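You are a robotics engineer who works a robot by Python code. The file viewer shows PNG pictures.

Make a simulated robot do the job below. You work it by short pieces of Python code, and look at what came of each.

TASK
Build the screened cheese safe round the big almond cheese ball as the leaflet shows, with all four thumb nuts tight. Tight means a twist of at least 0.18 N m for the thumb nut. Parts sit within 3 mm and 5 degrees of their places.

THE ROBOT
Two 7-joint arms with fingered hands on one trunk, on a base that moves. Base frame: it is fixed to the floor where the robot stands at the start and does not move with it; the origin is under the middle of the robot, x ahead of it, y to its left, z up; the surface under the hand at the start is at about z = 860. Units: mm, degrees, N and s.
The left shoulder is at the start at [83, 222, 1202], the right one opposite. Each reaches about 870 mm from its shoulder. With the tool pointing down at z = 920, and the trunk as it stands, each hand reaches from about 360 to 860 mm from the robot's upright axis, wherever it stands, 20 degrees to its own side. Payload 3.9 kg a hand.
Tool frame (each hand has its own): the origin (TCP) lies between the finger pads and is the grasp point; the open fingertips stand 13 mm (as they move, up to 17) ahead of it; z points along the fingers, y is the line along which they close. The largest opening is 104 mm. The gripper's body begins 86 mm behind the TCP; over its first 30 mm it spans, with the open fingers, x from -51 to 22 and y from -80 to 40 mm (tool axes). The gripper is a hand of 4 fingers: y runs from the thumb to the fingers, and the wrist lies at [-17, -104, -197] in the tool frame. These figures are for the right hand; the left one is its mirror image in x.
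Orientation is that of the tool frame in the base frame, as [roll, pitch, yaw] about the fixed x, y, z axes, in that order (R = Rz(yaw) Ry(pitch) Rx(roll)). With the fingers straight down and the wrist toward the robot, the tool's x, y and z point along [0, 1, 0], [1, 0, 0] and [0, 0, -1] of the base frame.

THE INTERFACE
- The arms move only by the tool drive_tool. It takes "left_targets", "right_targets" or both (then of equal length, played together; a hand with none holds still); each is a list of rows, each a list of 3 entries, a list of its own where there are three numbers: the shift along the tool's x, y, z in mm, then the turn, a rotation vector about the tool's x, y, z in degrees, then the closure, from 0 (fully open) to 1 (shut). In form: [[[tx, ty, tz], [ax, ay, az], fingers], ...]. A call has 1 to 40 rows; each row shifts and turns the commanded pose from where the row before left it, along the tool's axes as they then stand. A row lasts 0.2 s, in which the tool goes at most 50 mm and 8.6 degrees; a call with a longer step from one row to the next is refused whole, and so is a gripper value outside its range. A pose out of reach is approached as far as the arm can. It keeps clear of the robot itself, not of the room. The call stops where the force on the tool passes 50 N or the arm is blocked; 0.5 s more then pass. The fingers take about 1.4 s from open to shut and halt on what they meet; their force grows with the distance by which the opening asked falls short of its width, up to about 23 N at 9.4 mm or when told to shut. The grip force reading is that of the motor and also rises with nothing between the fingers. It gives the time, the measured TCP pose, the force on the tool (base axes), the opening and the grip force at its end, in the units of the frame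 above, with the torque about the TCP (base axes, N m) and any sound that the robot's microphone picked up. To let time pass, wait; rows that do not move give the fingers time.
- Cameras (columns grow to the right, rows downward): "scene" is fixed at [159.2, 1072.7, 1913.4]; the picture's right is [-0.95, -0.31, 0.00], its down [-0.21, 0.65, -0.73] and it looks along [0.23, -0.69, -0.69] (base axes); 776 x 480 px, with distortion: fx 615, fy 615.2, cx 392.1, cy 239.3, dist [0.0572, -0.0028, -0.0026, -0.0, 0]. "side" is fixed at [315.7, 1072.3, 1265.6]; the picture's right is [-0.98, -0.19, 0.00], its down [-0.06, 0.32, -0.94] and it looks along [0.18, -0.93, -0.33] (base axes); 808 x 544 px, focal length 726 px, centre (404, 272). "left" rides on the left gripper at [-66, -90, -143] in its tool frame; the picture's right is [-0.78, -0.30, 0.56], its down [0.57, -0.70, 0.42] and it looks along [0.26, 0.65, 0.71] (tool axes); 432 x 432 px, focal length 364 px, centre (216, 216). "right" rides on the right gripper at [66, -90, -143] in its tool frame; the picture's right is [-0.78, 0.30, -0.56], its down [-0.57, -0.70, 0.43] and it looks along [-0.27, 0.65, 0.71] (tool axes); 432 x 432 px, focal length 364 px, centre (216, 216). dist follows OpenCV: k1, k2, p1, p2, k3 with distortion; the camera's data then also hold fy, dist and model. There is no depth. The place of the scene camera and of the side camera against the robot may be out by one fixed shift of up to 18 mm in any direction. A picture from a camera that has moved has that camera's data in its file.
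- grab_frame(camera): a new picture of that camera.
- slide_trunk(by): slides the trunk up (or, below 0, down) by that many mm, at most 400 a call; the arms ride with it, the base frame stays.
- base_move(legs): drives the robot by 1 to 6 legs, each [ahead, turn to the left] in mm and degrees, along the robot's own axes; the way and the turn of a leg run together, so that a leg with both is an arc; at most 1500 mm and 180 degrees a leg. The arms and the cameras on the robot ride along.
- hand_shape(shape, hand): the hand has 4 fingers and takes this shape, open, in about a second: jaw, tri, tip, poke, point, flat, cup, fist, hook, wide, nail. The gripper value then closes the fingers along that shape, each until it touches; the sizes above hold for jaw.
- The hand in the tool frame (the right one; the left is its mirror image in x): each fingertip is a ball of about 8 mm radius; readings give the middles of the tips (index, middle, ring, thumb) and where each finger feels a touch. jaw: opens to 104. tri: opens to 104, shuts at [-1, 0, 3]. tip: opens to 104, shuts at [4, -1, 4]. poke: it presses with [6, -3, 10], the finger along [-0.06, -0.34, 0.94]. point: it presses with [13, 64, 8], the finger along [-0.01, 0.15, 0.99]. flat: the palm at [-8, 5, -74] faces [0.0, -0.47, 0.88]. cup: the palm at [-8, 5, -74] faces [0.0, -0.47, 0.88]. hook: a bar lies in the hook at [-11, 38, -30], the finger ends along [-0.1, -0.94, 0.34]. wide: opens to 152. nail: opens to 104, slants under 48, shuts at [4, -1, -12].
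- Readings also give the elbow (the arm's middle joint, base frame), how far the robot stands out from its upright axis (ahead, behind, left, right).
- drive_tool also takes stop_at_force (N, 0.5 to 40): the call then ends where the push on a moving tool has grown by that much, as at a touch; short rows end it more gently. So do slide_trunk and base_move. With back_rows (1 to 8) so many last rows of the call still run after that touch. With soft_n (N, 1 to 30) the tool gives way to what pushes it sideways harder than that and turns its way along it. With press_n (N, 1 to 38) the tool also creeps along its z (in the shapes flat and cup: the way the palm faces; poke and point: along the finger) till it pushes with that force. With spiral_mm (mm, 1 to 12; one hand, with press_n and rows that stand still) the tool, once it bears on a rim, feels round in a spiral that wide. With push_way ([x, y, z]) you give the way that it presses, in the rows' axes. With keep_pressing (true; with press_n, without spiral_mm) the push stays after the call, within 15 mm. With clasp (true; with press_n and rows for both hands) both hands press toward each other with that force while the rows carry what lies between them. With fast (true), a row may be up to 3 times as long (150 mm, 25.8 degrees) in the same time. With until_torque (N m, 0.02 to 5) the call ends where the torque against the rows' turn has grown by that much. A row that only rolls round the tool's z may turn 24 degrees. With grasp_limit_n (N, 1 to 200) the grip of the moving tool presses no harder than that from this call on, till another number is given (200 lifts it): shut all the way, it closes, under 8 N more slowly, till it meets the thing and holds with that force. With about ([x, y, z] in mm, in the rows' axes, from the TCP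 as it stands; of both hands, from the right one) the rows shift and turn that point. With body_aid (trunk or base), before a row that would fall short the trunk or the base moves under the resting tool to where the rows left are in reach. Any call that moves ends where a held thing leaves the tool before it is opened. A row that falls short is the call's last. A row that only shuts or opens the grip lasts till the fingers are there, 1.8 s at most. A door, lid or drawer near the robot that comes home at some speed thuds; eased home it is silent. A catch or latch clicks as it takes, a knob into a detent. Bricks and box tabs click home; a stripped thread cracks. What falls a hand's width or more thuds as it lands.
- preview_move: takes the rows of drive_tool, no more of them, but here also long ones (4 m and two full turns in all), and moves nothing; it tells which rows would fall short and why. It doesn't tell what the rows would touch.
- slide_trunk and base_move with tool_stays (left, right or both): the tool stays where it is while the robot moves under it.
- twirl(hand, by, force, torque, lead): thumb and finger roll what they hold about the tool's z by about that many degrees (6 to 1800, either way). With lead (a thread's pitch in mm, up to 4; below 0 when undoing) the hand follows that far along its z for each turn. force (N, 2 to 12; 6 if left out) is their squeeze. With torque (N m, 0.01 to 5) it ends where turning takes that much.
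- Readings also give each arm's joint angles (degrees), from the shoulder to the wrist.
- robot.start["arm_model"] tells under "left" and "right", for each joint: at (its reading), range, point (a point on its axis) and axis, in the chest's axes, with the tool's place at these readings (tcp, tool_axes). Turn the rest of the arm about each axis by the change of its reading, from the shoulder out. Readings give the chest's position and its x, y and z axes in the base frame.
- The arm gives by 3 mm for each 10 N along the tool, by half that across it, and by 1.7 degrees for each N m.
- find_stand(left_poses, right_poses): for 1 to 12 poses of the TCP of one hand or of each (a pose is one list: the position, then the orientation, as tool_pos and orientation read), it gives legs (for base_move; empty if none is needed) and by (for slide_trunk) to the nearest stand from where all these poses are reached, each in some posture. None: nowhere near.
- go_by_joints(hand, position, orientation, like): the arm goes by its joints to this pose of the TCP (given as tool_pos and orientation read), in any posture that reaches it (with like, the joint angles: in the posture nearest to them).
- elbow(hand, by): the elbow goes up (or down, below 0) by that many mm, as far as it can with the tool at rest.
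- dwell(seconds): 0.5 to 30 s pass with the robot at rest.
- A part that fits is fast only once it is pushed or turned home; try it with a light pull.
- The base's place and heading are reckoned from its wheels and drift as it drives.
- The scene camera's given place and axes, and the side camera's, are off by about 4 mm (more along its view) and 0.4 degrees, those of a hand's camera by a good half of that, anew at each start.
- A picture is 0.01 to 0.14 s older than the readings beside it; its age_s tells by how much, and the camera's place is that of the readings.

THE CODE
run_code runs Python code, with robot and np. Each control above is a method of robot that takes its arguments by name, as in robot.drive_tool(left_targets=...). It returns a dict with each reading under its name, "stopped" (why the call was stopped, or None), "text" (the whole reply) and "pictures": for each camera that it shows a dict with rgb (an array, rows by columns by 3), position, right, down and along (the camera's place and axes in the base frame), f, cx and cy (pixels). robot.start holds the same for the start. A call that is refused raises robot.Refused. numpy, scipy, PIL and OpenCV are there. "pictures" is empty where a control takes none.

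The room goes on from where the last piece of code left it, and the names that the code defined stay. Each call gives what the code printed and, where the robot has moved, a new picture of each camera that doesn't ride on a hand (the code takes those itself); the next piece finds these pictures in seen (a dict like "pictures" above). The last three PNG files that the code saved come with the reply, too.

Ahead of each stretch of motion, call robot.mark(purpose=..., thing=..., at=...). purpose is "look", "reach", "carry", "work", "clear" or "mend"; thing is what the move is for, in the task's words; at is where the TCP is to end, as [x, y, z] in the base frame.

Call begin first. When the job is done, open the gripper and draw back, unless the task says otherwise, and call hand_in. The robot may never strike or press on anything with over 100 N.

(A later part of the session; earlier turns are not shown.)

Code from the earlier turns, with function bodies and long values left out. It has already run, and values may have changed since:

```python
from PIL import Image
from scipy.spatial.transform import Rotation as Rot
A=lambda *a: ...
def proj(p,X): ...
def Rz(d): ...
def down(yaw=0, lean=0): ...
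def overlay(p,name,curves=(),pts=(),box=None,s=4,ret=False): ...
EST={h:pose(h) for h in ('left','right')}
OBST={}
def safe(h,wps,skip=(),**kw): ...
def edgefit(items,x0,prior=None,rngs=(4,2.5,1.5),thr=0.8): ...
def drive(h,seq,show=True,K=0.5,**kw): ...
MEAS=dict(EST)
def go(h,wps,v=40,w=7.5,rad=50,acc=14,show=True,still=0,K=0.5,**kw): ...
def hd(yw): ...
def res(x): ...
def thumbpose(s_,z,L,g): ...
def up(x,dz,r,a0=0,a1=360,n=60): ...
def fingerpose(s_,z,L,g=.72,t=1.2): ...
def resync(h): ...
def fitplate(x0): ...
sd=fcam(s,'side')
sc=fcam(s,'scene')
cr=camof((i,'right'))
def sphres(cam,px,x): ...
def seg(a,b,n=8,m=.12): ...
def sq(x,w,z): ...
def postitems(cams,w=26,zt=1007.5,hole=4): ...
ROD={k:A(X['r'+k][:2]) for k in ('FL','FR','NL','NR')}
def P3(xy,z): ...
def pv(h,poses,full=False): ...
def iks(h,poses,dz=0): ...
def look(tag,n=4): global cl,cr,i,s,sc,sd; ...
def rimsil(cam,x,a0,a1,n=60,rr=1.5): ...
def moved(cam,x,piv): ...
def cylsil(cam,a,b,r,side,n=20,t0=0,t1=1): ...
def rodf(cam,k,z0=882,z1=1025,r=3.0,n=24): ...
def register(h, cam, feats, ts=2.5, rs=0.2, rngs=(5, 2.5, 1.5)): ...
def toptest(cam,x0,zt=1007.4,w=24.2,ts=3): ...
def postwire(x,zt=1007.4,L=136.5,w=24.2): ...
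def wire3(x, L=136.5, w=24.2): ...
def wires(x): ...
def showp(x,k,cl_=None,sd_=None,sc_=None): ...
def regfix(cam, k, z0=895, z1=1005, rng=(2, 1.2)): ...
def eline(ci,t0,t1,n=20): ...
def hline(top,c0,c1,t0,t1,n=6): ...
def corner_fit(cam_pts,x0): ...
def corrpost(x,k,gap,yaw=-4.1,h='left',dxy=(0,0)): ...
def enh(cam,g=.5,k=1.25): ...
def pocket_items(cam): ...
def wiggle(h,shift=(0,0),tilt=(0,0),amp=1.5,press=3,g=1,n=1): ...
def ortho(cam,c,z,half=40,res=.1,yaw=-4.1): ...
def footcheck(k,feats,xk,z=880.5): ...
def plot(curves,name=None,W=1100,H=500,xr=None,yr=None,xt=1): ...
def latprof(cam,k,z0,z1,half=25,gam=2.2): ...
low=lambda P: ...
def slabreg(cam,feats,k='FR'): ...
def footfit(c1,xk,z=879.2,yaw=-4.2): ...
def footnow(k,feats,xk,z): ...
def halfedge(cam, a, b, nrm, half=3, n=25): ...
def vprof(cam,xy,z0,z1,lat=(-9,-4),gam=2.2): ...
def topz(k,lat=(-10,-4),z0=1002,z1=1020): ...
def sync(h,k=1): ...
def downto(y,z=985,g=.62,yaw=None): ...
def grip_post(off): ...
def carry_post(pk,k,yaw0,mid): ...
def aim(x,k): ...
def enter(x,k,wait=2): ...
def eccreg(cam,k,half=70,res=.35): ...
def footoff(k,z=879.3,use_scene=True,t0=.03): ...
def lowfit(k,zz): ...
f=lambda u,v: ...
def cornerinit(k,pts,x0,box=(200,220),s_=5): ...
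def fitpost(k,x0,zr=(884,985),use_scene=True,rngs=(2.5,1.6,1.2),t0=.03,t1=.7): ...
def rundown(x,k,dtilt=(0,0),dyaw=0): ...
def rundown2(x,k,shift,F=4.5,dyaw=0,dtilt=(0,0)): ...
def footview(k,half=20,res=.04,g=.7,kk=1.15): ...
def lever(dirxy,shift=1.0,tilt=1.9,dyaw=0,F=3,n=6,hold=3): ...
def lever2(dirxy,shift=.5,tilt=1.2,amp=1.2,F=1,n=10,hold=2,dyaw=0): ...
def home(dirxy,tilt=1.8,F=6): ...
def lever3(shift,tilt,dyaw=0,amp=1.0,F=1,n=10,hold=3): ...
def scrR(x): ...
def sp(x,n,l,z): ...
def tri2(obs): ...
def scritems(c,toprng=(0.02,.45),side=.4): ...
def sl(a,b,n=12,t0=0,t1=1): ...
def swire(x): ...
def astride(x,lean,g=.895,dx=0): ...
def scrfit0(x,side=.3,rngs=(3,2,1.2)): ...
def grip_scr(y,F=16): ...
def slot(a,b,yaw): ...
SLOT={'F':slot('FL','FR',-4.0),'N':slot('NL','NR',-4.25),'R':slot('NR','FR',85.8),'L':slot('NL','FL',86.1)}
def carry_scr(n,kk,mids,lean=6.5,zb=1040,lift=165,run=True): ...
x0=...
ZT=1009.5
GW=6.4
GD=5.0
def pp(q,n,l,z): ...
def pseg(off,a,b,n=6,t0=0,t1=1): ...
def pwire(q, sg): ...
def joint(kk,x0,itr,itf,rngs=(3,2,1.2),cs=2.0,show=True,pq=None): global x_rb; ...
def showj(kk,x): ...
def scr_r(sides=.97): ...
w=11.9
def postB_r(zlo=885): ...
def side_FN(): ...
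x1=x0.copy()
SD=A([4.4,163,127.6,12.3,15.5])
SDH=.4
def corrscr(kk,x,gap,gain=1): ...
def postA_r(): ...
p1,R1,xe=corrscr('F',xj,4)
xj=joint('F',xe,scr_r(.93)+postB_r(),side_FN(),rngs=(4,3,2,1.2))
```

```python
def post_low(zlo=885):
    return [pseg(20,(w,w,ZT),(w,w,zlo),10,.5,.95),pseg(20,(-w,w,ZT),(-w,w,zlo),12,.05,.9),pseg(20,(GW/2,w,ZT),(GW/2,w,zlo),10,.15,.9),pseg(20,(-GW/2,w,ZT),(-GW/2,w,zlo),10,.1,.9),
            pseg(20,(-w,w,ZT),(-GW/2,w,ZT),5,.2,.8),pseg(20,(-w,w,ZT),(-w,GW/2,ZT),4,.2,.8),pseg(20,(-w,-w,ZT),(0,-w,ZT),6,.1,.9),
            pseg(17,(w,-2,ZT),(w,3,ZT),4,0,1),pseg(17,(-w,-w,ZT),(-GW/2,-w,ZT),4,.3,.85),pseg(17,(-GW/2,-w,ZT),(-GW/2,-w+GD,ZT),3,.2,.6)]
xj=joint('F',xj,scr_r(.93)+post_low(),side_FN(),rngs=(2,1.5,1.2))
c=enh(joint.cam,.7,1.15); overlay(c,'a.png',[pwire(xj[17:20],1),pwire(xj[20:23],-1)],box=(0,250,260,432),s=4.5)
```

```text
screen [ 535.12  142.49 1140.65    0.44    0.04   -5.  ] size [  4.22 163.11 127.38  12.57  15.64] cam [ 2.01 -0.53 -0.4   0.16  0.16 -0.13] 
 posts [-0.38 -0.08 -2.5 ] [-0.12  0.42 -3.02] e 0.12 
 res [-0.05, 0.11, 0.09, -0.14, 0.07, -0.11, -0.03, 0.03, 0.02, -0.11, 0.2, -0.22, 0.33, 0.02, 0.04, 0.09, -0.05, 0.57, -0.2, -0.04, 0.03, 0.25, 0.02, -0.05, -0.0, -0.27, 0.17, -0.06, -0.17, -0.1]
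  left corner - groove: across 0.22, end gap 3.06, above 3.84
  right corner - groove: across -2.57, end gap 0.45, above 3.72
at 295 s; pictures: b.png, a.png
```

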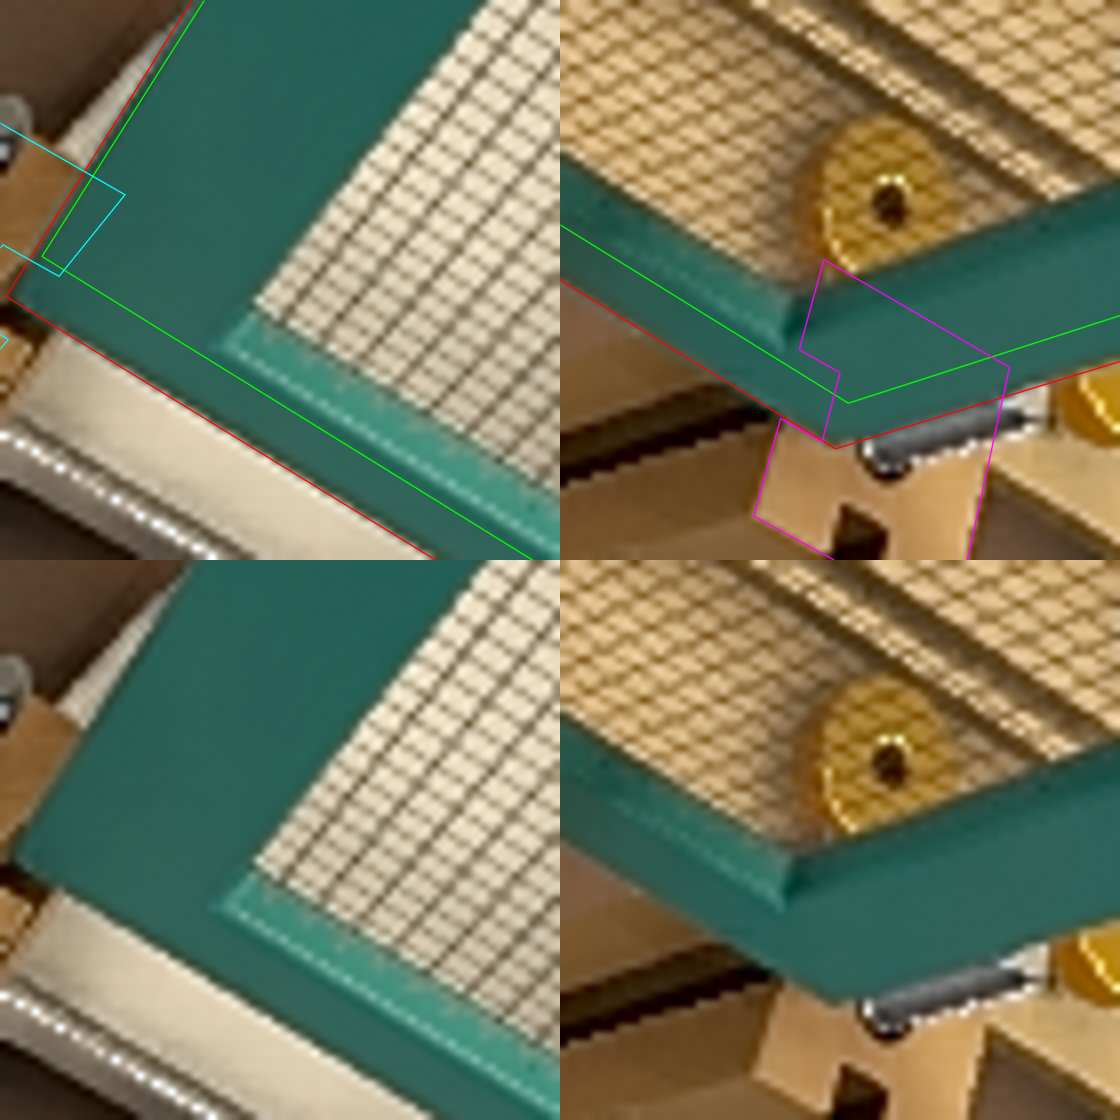

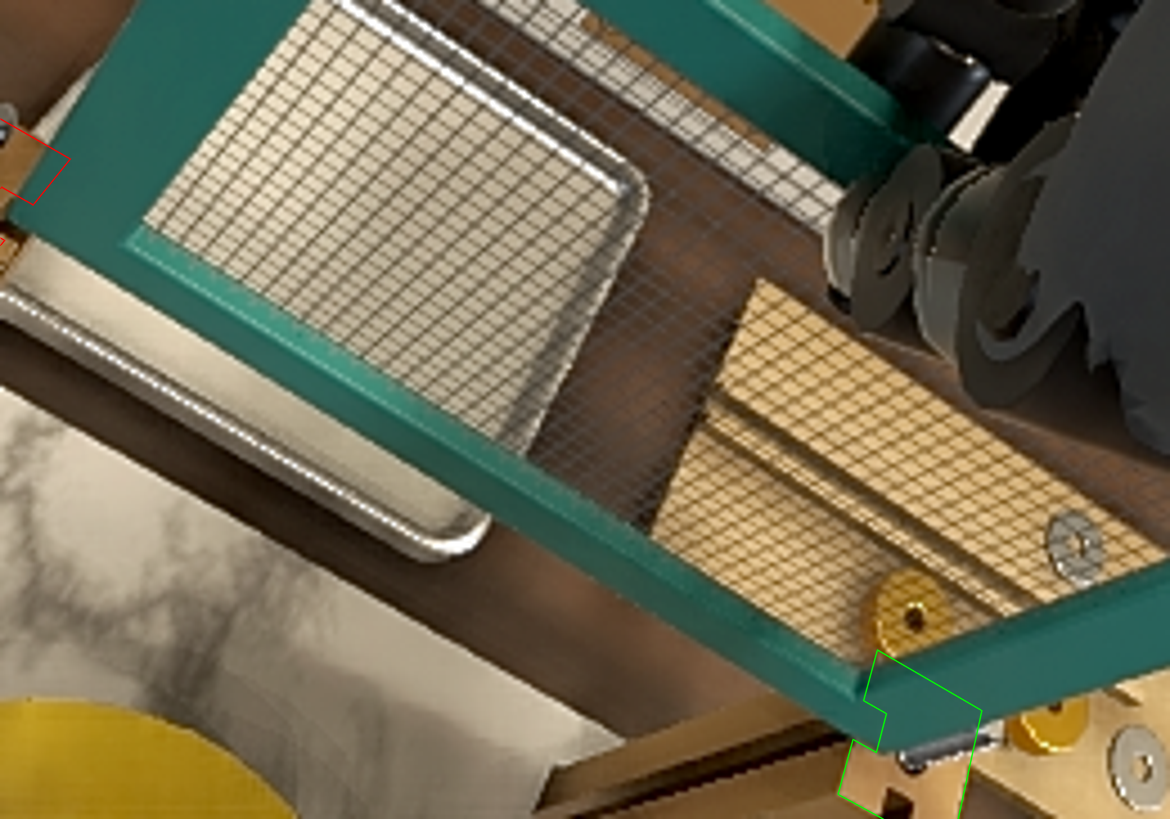

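```python
def aimscr(kk,x,gap,items,show=True):
    p1,R1,xe=corrscr(kk,x,gap); p0,R0=EST['right']
    r=drive('right',[(p1+A([0,0,.5*(p0[2]-p1[2])]),R1,1),(p1,R1,1),(p1,R1,1)],K=0)
    look('aim '+kk,10); return joint(kk,xe,*items(),rngs=(3,2,1.2),show=show)
itF=lambda:(scr_r(.93)+post_low(),side_FN())
xj=aimscr('F',xj,2.2,itF)
```

```text
t 295.3 stopped: None
  right [532.2, 146.4, 1136.6] [172.3, 0.2, 88.9] F [0.7, 0.3, 0.2] T [0.02, 0.01, -0.02] w 1.7 g 15.5 el [283.0, -169.1, 1204.1] q [21.8, 13.3, -46.9, 103.7, -18.2, -94.7, 71.0]
    right_touch : [[7.8, 3.4, 2.9], [-11.1, 1.3, 3.4], None, [-0.2, -2.7, 2.3]]
    right joints allow a turn about the tool's z of : [40.0, -270.0]
  fused [ 532.39  147.59 1136.37] meas-target [ 1.64  2.74 -0.77] [ 0.18  0.12 -0.25] rows 3
screen [ 534.78  145.88 1139.46   -0.17    0.65   -3.47] size [  3.64 163.04 127.65  13.44  17.19] cam [ 2.33  0.23 -1.09  0.    0.12 -0.39] 
 posts [-0.04 -1.71 -2.34] [-0.59  2.22 -1.9 ] e 0.14 
 res [0.08, 0.02, 0.12, -0.28, 0.4, -0.55, 0.05, -0.13, -0.54, -0.04, 0.06, -0.13, 0.41, -0.11, -0.08, 0.47, -0.09, 0.04, 0.0, -0.02, 0.04, 0.1, 0.03, 0.06, -0.0, -0.22, 0.13, -0.03, 0.11, -0.19]
  left corner - groove: across -1.65, end gap -3.20, above 3.25
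  right corner - groove: across 1.13, end gap 3.42, above 1.39
at 295 s; pictures: scene, side, b.png, a.png
```

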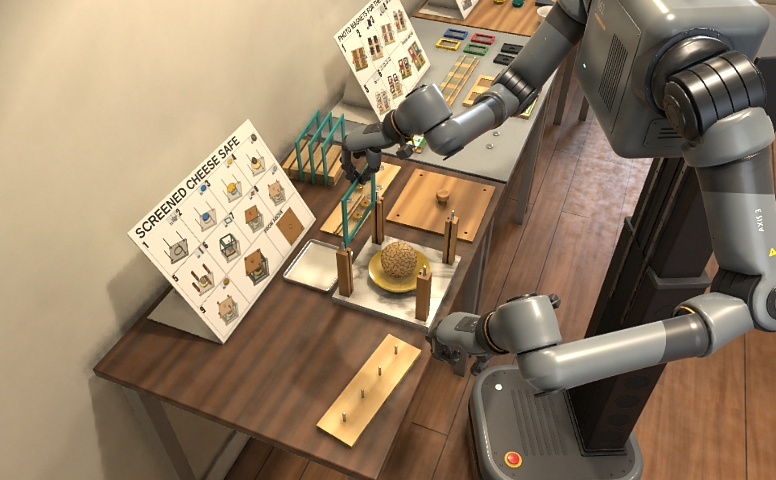

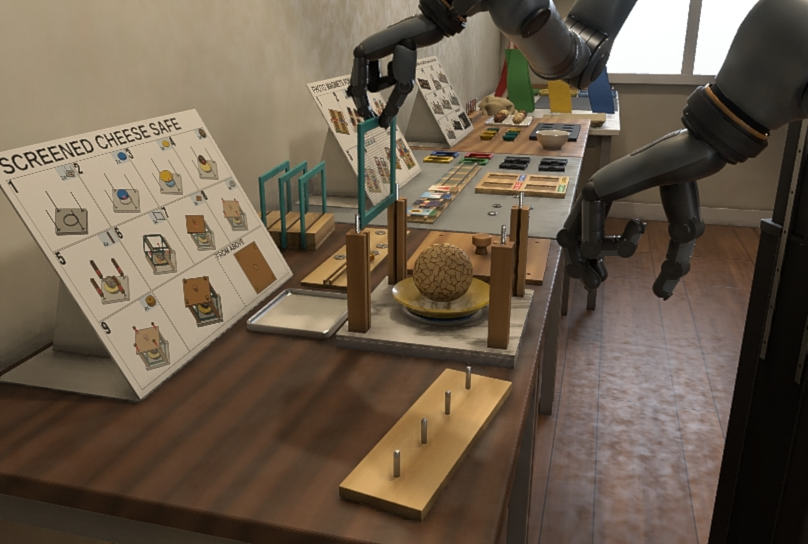

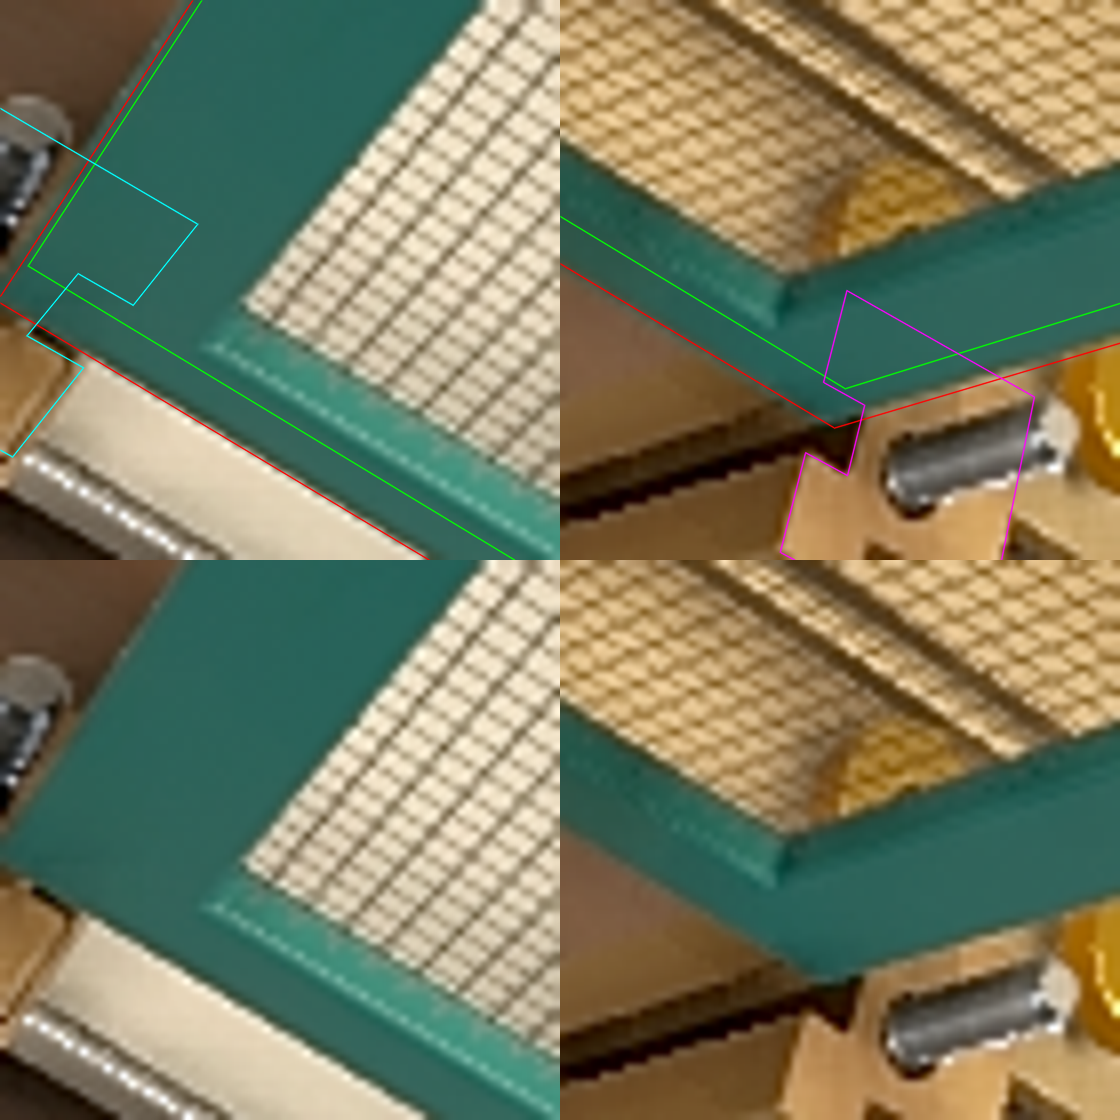

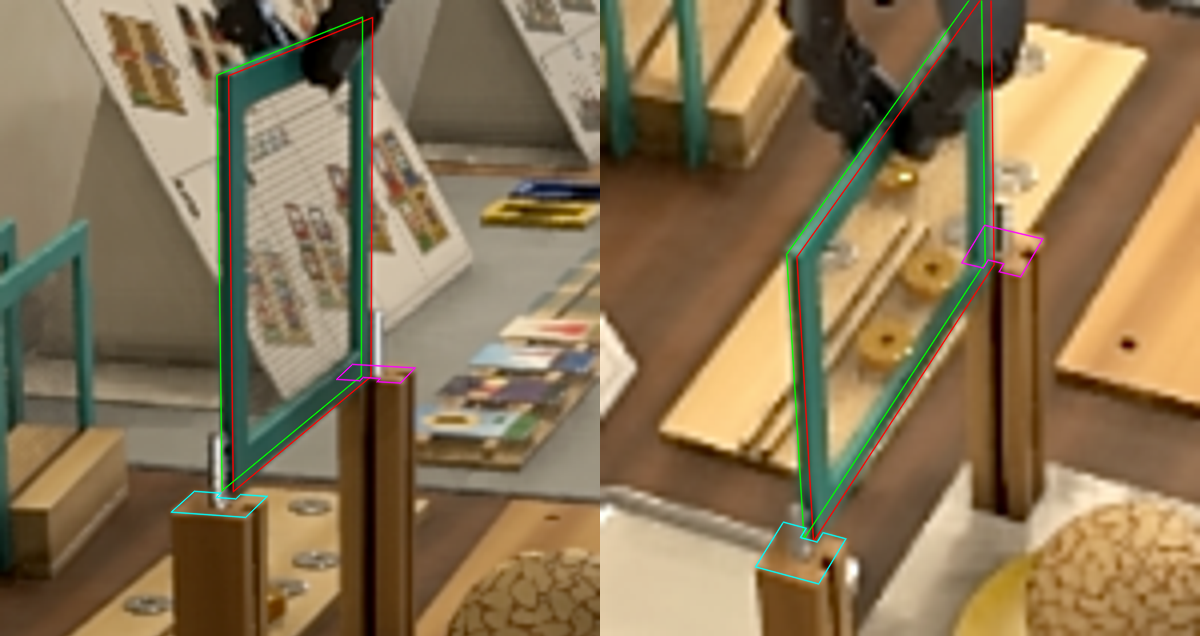

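```python
SD=A([4.3,163.1,127.4,12.55,15.6]); PQ={'FL':(-.38,-.08,1.2),'FR':(-.12,.42,1.0),'NL':(0,0,0),'NR':(0,0,0)}; PS={'FL':.3,'FR':.3,'NL':.7,'NR':.7}
def joint(kk,x0,itr,itf,rngs=(3,2,1.2),cs=2.0,show=True):
    global x_rb
    c_,yw,a_,b_=SLOT[kk]; piv=MEAS['right'][0]; x_rb={17:P3(ROD[a_],0),20:P3(ROD[b_],0)}
    inv=lambda x,P:piv+Rot.from_rotvec(np.radians(x[14:17])).inv().apply(P-piv-A(x[11:14]))
    items=[(cr,(lambda f:lambda x:inv(x,f(x)))(f)) for f in itr]+itf
    pm=np.r_[np.r_[ROD[a_][:2],yw]+PQ[a_],np.r_[ROD[b_][:2],yw]+PQ[b_]]
    if len(x0)<23: x0=np.r_[x0[:6],SD,2,-.4,-.5,0,0,0,pm]
    m=np.r_[SD,np.zeros(6),pm]; sg=np.r_[.03,.05,.05,.03,.03,[cs]*3,[.25]*3,PS[a_],PS[a_],1.2,PS[b_],PS[b_],1.2]
    full=lambda y:np.r_[y[:6],SD,y[6:]]
    y,e=edgefit([(c,(lambda f:lambda y:f(full(y)))(f)) for c,f in items],np.r_[x0[:6],x0[11:]],prior=lambda y:np.sinh(np.clip((y[6:]-m[5:])/sg[5:]*.6,-4,4)),rngs=rngs); x=full(y)
    joint.res=[round(float(np.median(((proj(c,f(x))-E[0])*E[1]).sum(1))),2) for (c,f),E in zip(items,edgefit.E)]
    joint.cam=moved(cr,x[11:17],piv); joint.hand=(piv+x[11:14],Rot.from_rotvec(np.radians(x[14:17]))*MEAS['right'][1])
    with np.printoptions(precision=2,suppress=True):
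        print('screen',x[:6],'cam',x[11:17],'\n posts',x[17:20]-np.r_[ROD[a_][:2],yw],x[20:23]-np.r_[ROD[b_][:2],yw],'e',round(e,2),'\n res',joint.res)
        joint.d=[]
        for nm,sg_,q in (('left',1,x[17:20]),('right',-1,x[20:23])):
            c=sp(x,0,sg_*x[7]/2,-x[8]); g=pp(q,0,-sg_*(11.9-GD),ZT); d=c-g; joint.d.append((d@hd(yw),-sg_*d@hd(yw+90),d[2]))
            print(' ',nm,'corner - groove: across %.2f, end gap %.2f, above %.2f'%joint.d[-1])
    if show: showj(kk,x)
    return x
def follow(x):
    # carry the last fit along with the measured hand
    p0,R0=joint.hand; p1=MEAS['right'][0]+x[11:14]; R1=Rot.from_rotvec(np.radians(x[14:17]))*MEAS['right'][1]; dR=R1*R0.inv()
    e=(dR*scrR(x)).as_euler('ZYX',degrees=True); y=x.copy(); y[:6]=np.r_[p1+dR.apply(x[:3]-p0),e[1],e[2],e[0]]; return y
xj=joint('F',np.r_[534.9,145.6,1139.3,0,0.2,-3.6],*itF(),rngs=(3,2,1.5,1.2))
```

```text
screen [ 534.68  145.83 1139.46   -0.31    0.75   -3.17] cam [ 1.84  0.02 -0.08 -0.06  0.08 -0.07] 
 posts [-0.37 -0.29  1.82] [-0.22  0.93  1.29] e 0.14 
 res [-0.02, 0.11, 0.05, -0.02, 0.15, -0.27, -0.05, 0.09, -0.31, -0.08, 0.2, -0.15, 0.29, -0.2, 0.07, 0.55, -0.27, 0.75, 0.13, -0.0, -0.01, 0.22, 0.05, 0.0, -0.02, -0.31, 0.14, -0.04, 0.14, -0.1]
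  left corner - groove: across -1.48, end gap -1.98, above 3.63
  right corner - groove: across 1.21, end gap 4.81, above 1.51
at 295 s; pictures: b.png, a.png
```

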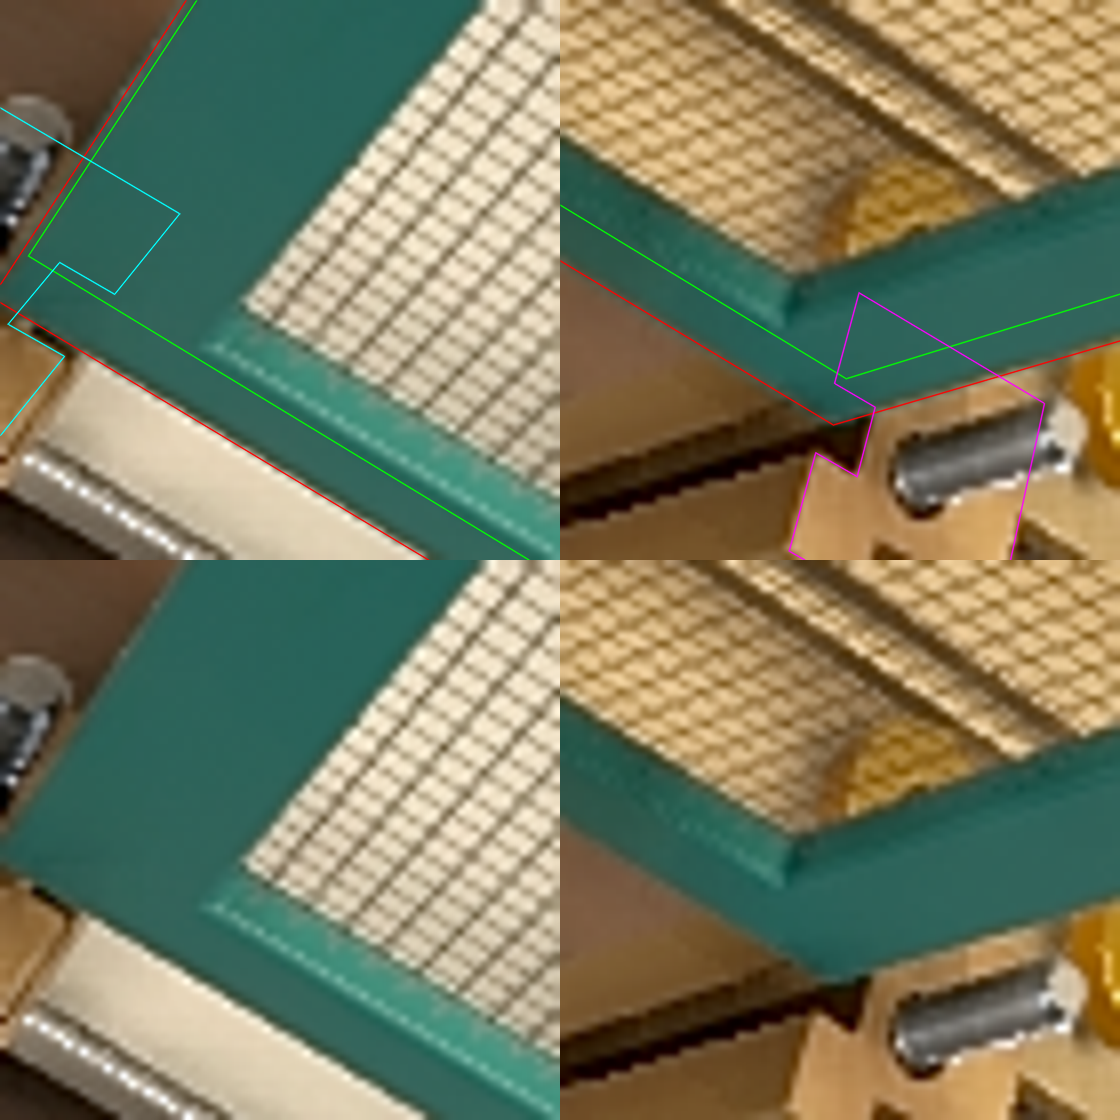

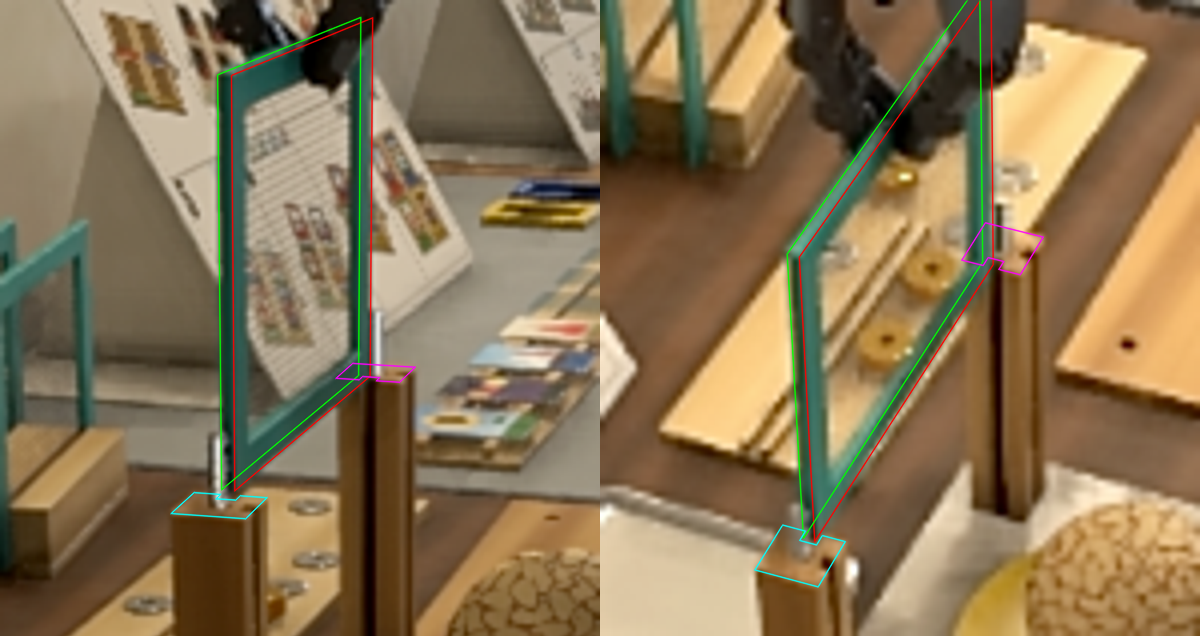

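```python
def aimscr(kk,x,gap,items,gp=1,gr=1,show=True):
    p1,R1,xe=corrscr(kk,x,gap); p0,R0=EST['right']; d=p1-p0; p1=p0+d*A([gp,gp,1]); R1=Rot.from_rotvec(gr*(R1*R0.inv()).as_rotvec())*R0
    print('step',(p1-p0).round(2),(R1*R0.inv()).as_rotvec(degrees=True).round(2))
    r=drive('right',[((p0+p1)/2,R1,1),(p1,R1,1),(p1,R1,1)],K=0)
    look('aim '+kk,10); return joint(kk,follow(x),*items(),rngs=(3,2,1.5,1.2),show=show)
xj=aimscr('F',xj,2.2,itF,gp=.6,gr=.75)
```

```text
step [ 0.4 -1.1 -0.4] [-0.5  0.3 -0.7]
t 296.0 stopped: None
  right [532.8, 147.2, 1138.0] [172.5, 0.9, 88.3] F [0.2, 0.4, -0.2] T [0.02, 0.01, 0.01] w 1.7 g 15.8 el [282.8, -169.6, 1204.0] q [22.2, 12.9, -46.8, 103.2, -18.1, -95.7, 70.8]
    right_touch : [[8.1, 3.5, 3.3], [-10.8, 2.2, 3.4], None, [0.3, -3.5, 2.7]]
    right joints allow a turn about the tool's z of : [40.0, -270.0]
  fused [ 532.75  147.24 1137.33] meas-target [1.58 3.48 0.56] [ 0.03  0.13 -0.1 ] rows 3
screen [ 535.13  143.29 1139.23   -0.31    0.18   -3.82] cam [ 2.21 -2.27 -1.56  0.06 -0.04 -0.23] 
 posts [-0.44 -0.07  1.4 ] [-0.15  0.47  1.31] e 0.14 
 res [0.0, 0.09, 0.11, -0.04, 0.28, -0.15, -0.08, 0.14, 0.02, -0.08, 0.37, -0.11, 0.31, -0.01, 0.1, 0.19, -0.1, 0.64, -0.01, -0.09, 0.03, 0.3, 0.06, -0.03, 0.03, -0.41, 0.15, -0.02, -0.46, -0.01]
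  left corner - groove: across 0.25, end gap 1.99, above 2.58
  right corner - groove: across 0.81, end gap 1.47, above 2.07
at 296 s; pictures: scene, side, b.png, a.png
```

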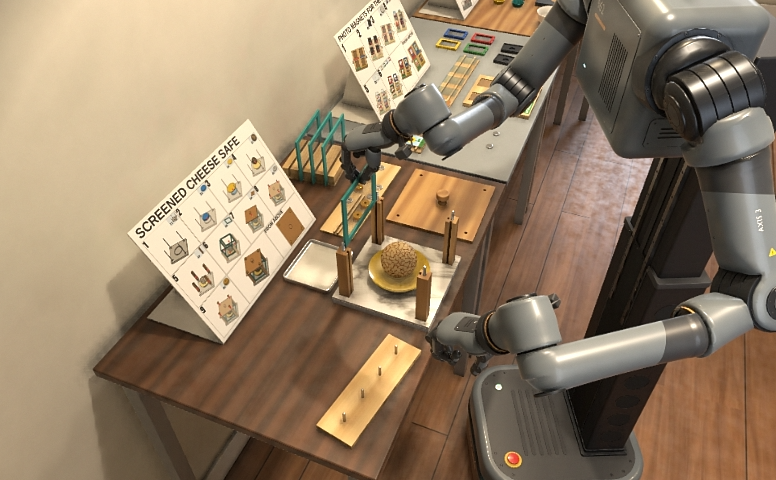

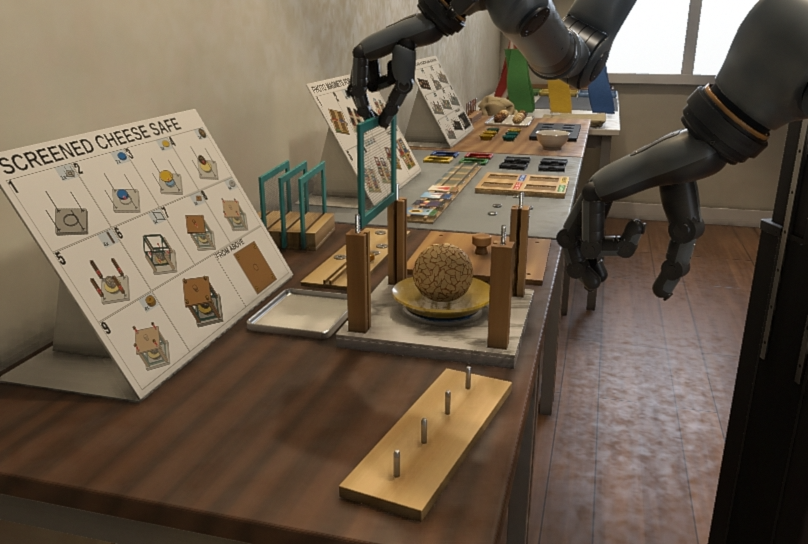

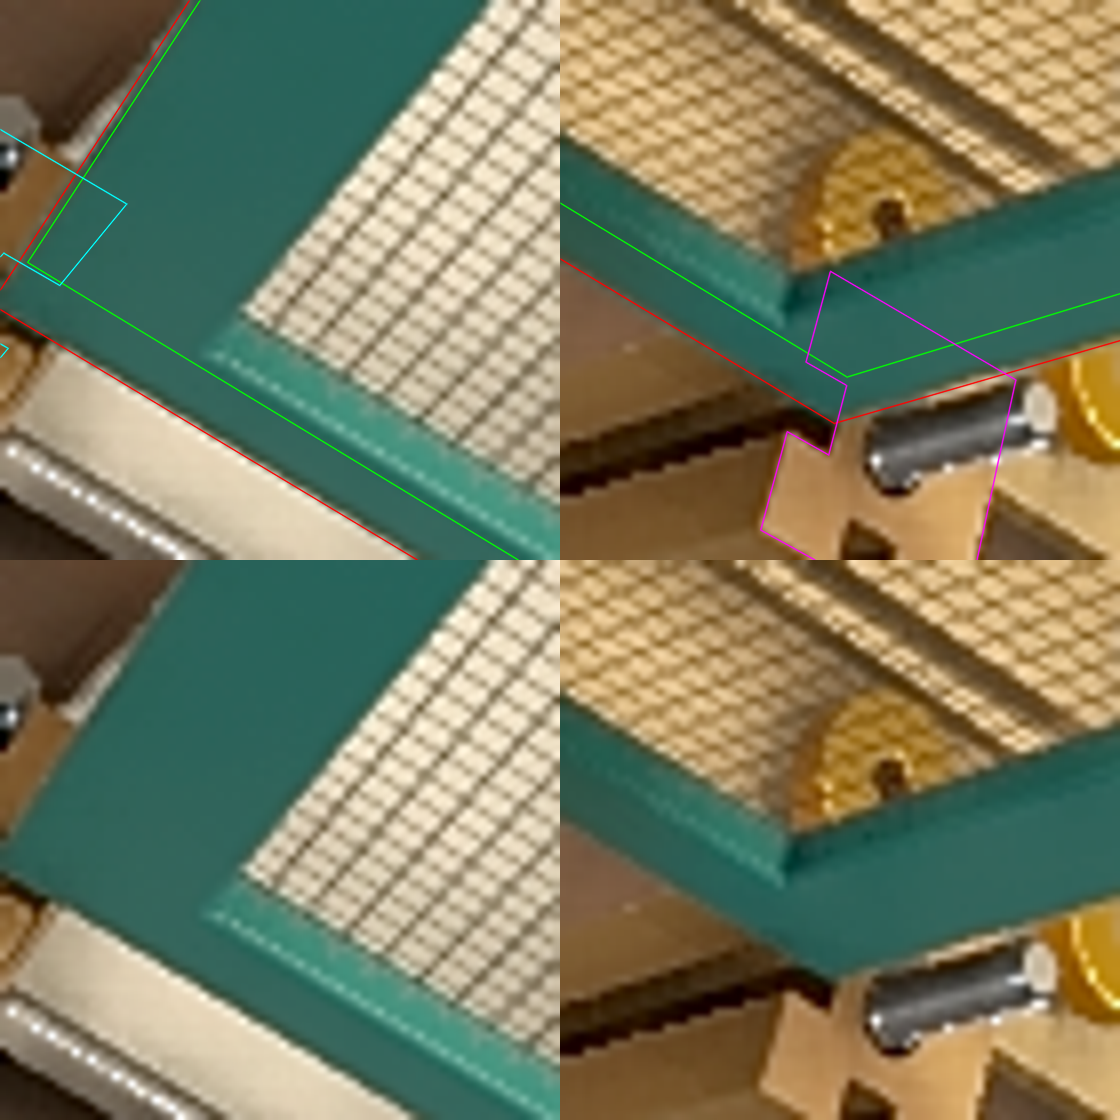

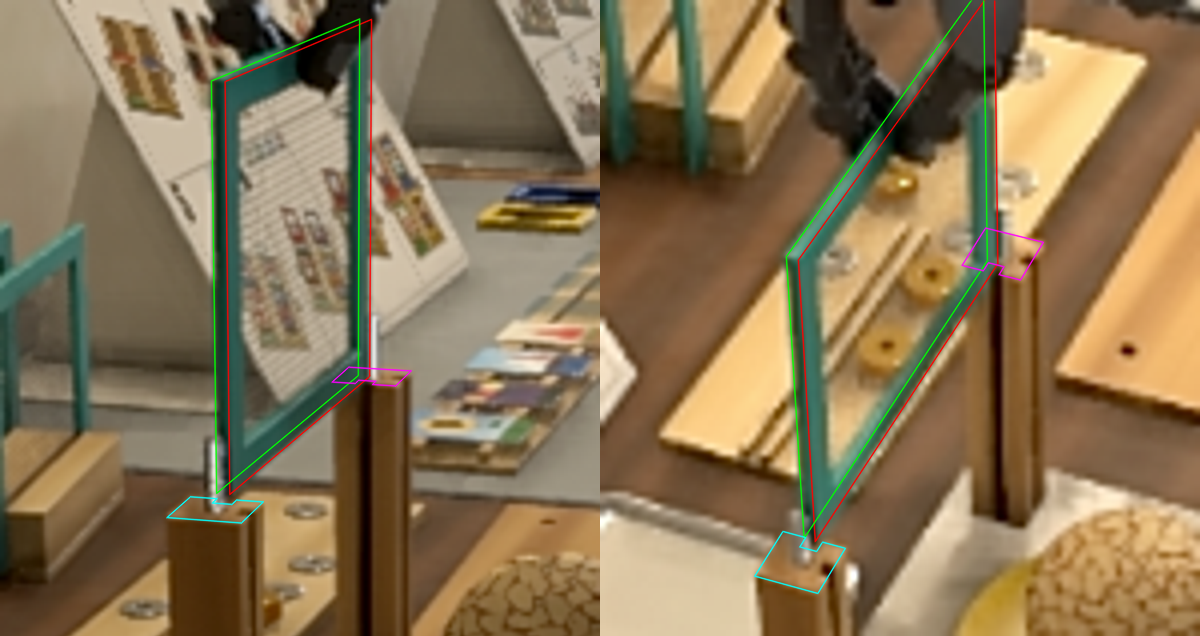

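```python
def enterscr(kk,x,gp=.8,depth=14):
    p1,R1,xe=corrscr(kk,x,0); p0,R0=EST['right']; d=(p1-p0); gap=-d[2]; 
    dr=(R1*R0.inv()).as_rotvec(degrees=True); acr=np.mean([q[0] for q in joint.d]); alo=(joint.d[1][1]-joint.d[0][1])/2; yw=SLOT[kk][1]
    sh=-gp*acr*hd(yw)-(gp*alo*hd(yw+90) if abs(alo)>.6 else 0); R1=Rz(gp*dr[2])*R0; print('shift',sh,'yaw',dr[2])
    seq=[(p0+sh-A([0,0,z]),R1,1) for z in (.3,gap*.6,gap+.3,gap+1.8,gap+3.5,gap+6,gap+10,gap+depth)]
    r=drive('right',seq,K=0,stop_at_force=2.5); look('in '+kk,10); return r
r=enterscr('F',xj)
def scr_in(t=.8): 
    return [sl((1,1,0,0,0),(1,-1,0,0,0),12,.02,.33),sl((-1,1,0,1,1),(-1,-1,0,1,1),12,.03,.35),sl((-1,1,0,0,0),(-1,1,1,0,0),16,.02,t),sl((-1,1,0,1,1),(-1,1,1,1,-1),10,.03,.8),
            sl((-1,-1,0,0,0),(-1,-1,1,0,0),16,.03,t),sl((1,-1,0,1,1),(1,-1,1,1,-1),10,.3,.9),sl((-1,1,1,0,0),(-1,-1,1,0,0),30,.08,.85),sl((1,1,1,1,-1),(1,-1,1,1,-1),16,.05,.9),sl((1,1,0,0,0),(1,-1,0,0,0),5,.86,.97)]
xj=joint('F',follow(xj),scr_in()+post_low(),side_FN(),rngs=(3,2,1.5,1.2))
```

```text
shift [-0.4  0.  -0. ] yaw -0.19696683822195787
t 297.9 stopped: stopped in row 7 (right hand): the force on the tool changed by as much as was asked; the commanded pose now lies on the row's line, as far along as the tool got
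  right [532.7, 144.0, 1132.0] [172.5, 0.9, 87.8] F [-0.1, -0.1, 1.0] T [0.01, 0.02, 0.01] w 2.1 g 15.8 el [285.2, -169.5, 1206.0] q [22.2, 13.5, -47.6, 102.9, -17.9, -95.5, 72.2]
    right_touch : [[7.2, 2.1, 2.9], [-10.0, 1.9, 3.1], None, [-0.1, -3.3, 3.2]]
    right joints allow a turn about the tool's z of : [40.0, -270.0]
    stopped in row 7 (right hand) : the force on the tool changed by as much as was asked; the commanded pose now lies on the row's line, as far along as the tool got
  fused [ 531.99  144.88 1131.79] meas-target [ 1.25  1.09 11.35] [ 0.02  0.1  -0.47] rows 8
screen [ 534.11  143.27 1134.17   -0.2     2.52   -3.56] cam [ 1.96  0.58 -1.03 -0.02  0.07 -0.12] 
 posts [-0.33 -0.12  1.1 ] [-0.22  0.82  0.92] e 0.13 
 res [-0.06, 0.12, -0.0, 0.02, 0.13, -0.25, -0.08, 0.09, -0.14, -0.1, 0.03, -0.2, 0.19, -0.03, 0.1, -0.16, -0.49, 0.81, -0.17, -0.05, -0.0, 0.3, 0.11, 0.12, 0.03, -0.3, 0.21, 0.05, -0.06, 0.1]
  left corner - groove: across -1.52, end gap -3.09, above 0.98
  right corner - groove: across -0.05, end gap 6.32, above -6.18
at 298 s; pictures: scene, side, b.png, a.png
```

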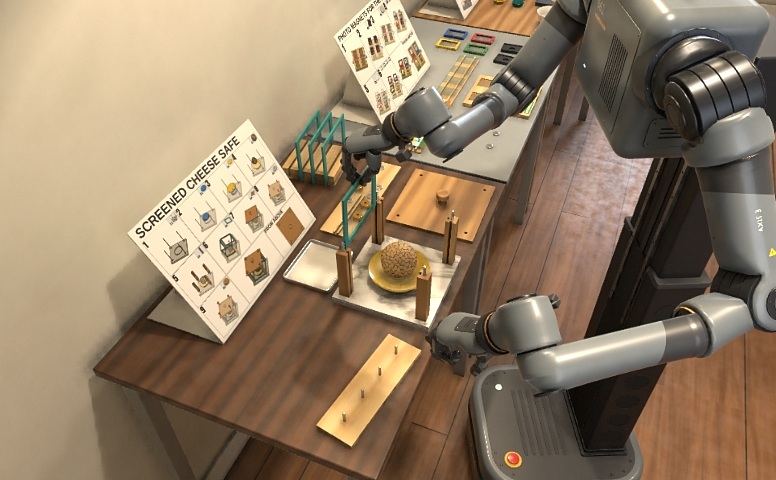

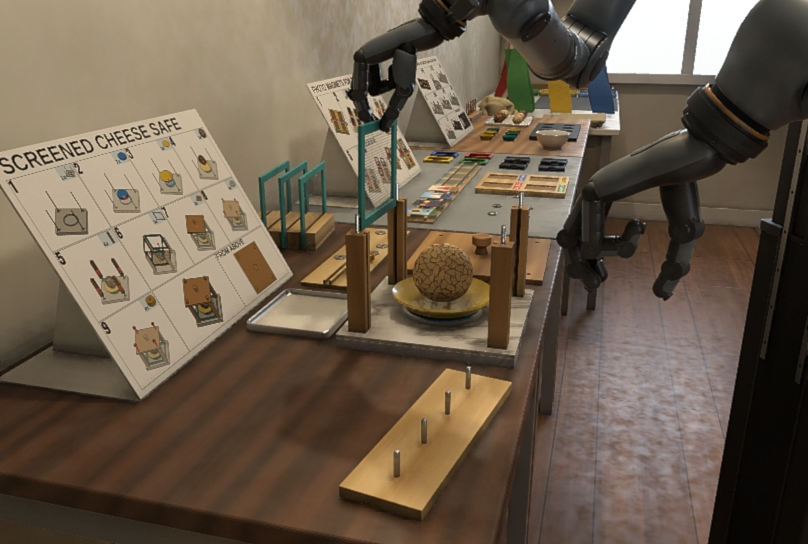

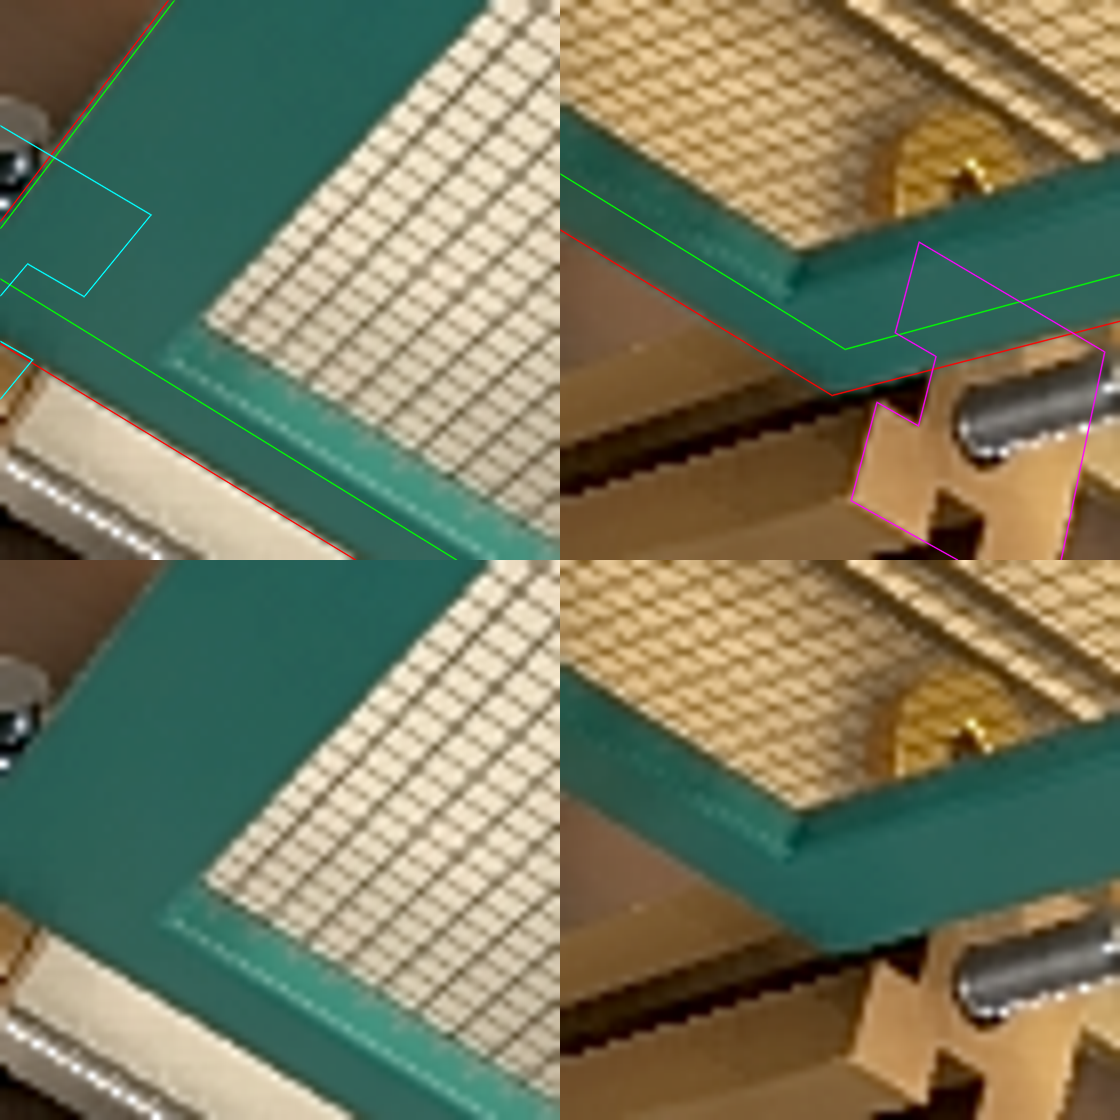

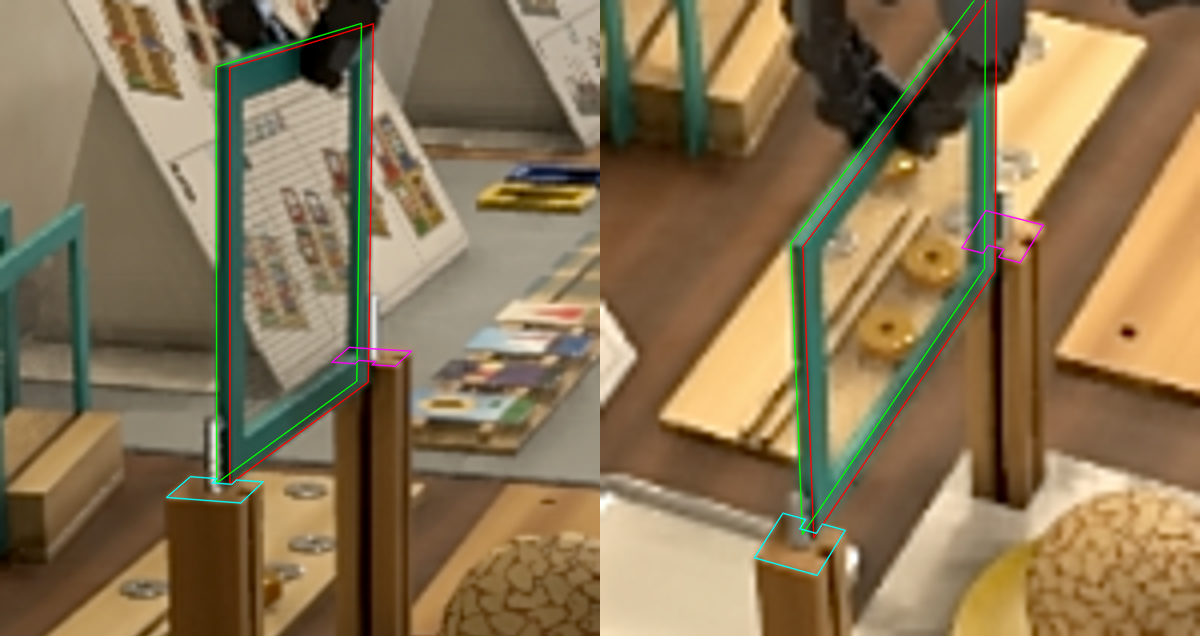

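```python
ZT=1010.3
def nudge(kk,across=0,along=0,up=0,yaw=0,roll=0,lean=0,n=3,F=2.5,about=None):
    yw=SLOT[kk][1]; p0,R0=EST['right']; d=across*hd(yw)+along*hd(yw+90)+A([0,0,up])
    seq=[]
    for f in list(np.linspace(0,1,n+1)[1:])+[1]:
        dR=Rz(yaw*f)*Rot.from_rotvec(np.radians(f*(roll*hd(yw)+lean*hd(yw+90))))
        pv_=p0 if about is None else p0+A(about)
        seq.append((pv_+dR.apply(p0-pv_)+d*f,dR*R0,1))
    return drive('right',seq,K=0,**({'stop_at_force':F} if F else {}))
r=nudge('F',across=.8,along=-4.5,up=.8,yaw=-.55)
look('nudge F',10); xj=joint('F',follow(xj),scr_in(.88)+post_low(),side_FN(),rngs=(3,2,1.5,1.2))
```

```text
t 298.9 stopped: None
  right [531.7, 142.1, 1132.6] [172.5, 0.8, 87.4] F [0.6, 0.8, -0.4] T [0.03, 0.02, -0.01] w 2.1 g 16.0 el [282.6, -172.2, 1205.1] q [21.9, 13.8, -47.3, 103.3, -18.0, -95.8, 72.3]
    right_touch : [[7.5, 2.3, 3.5], [-11.4, 1.5, 3.3], None, [-0.3, -3.4, 3.0]]
    right joints allow a turn about the tool's z of : [40.0, -270.0]
  fused [ 531.51  141.68 1132.5 ] meas-target [-0.97  1.35 -0.08] [ 0.05 -0.01  0.1 ] rows 4
screen [ 534.77  138.79 1134.08   -0.41    1.52   -4.13] cam [ 3.07 -0.89 -1.75 -0.09  0.05 -0.03] 
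 posts [-0.37 -0.08  1.27] [-0.14  0.49  1.03] e 0.13 
 res [-0.07, 0.14, 0.04, 0.04, 0.1, -0.23, -0.08, 0.06, -0.08, -0.13, -0.03, -0.17, 0.3, 0.08, 0.06, -0.11, -0.36, -0.36, -0.96, -0.04, 0.08, 0.3, -0.03, -0.0, 0.01, -0.33, 0.19, 0.07, -0.22, 0.07]
  left corner - groove: across 0.79, end gap 3.55, above -1.42
  right corner - groove: across 0.53, end gap -0.05, above -5.74
at 299 s; pictures: scene, side, b.png, a.png
```

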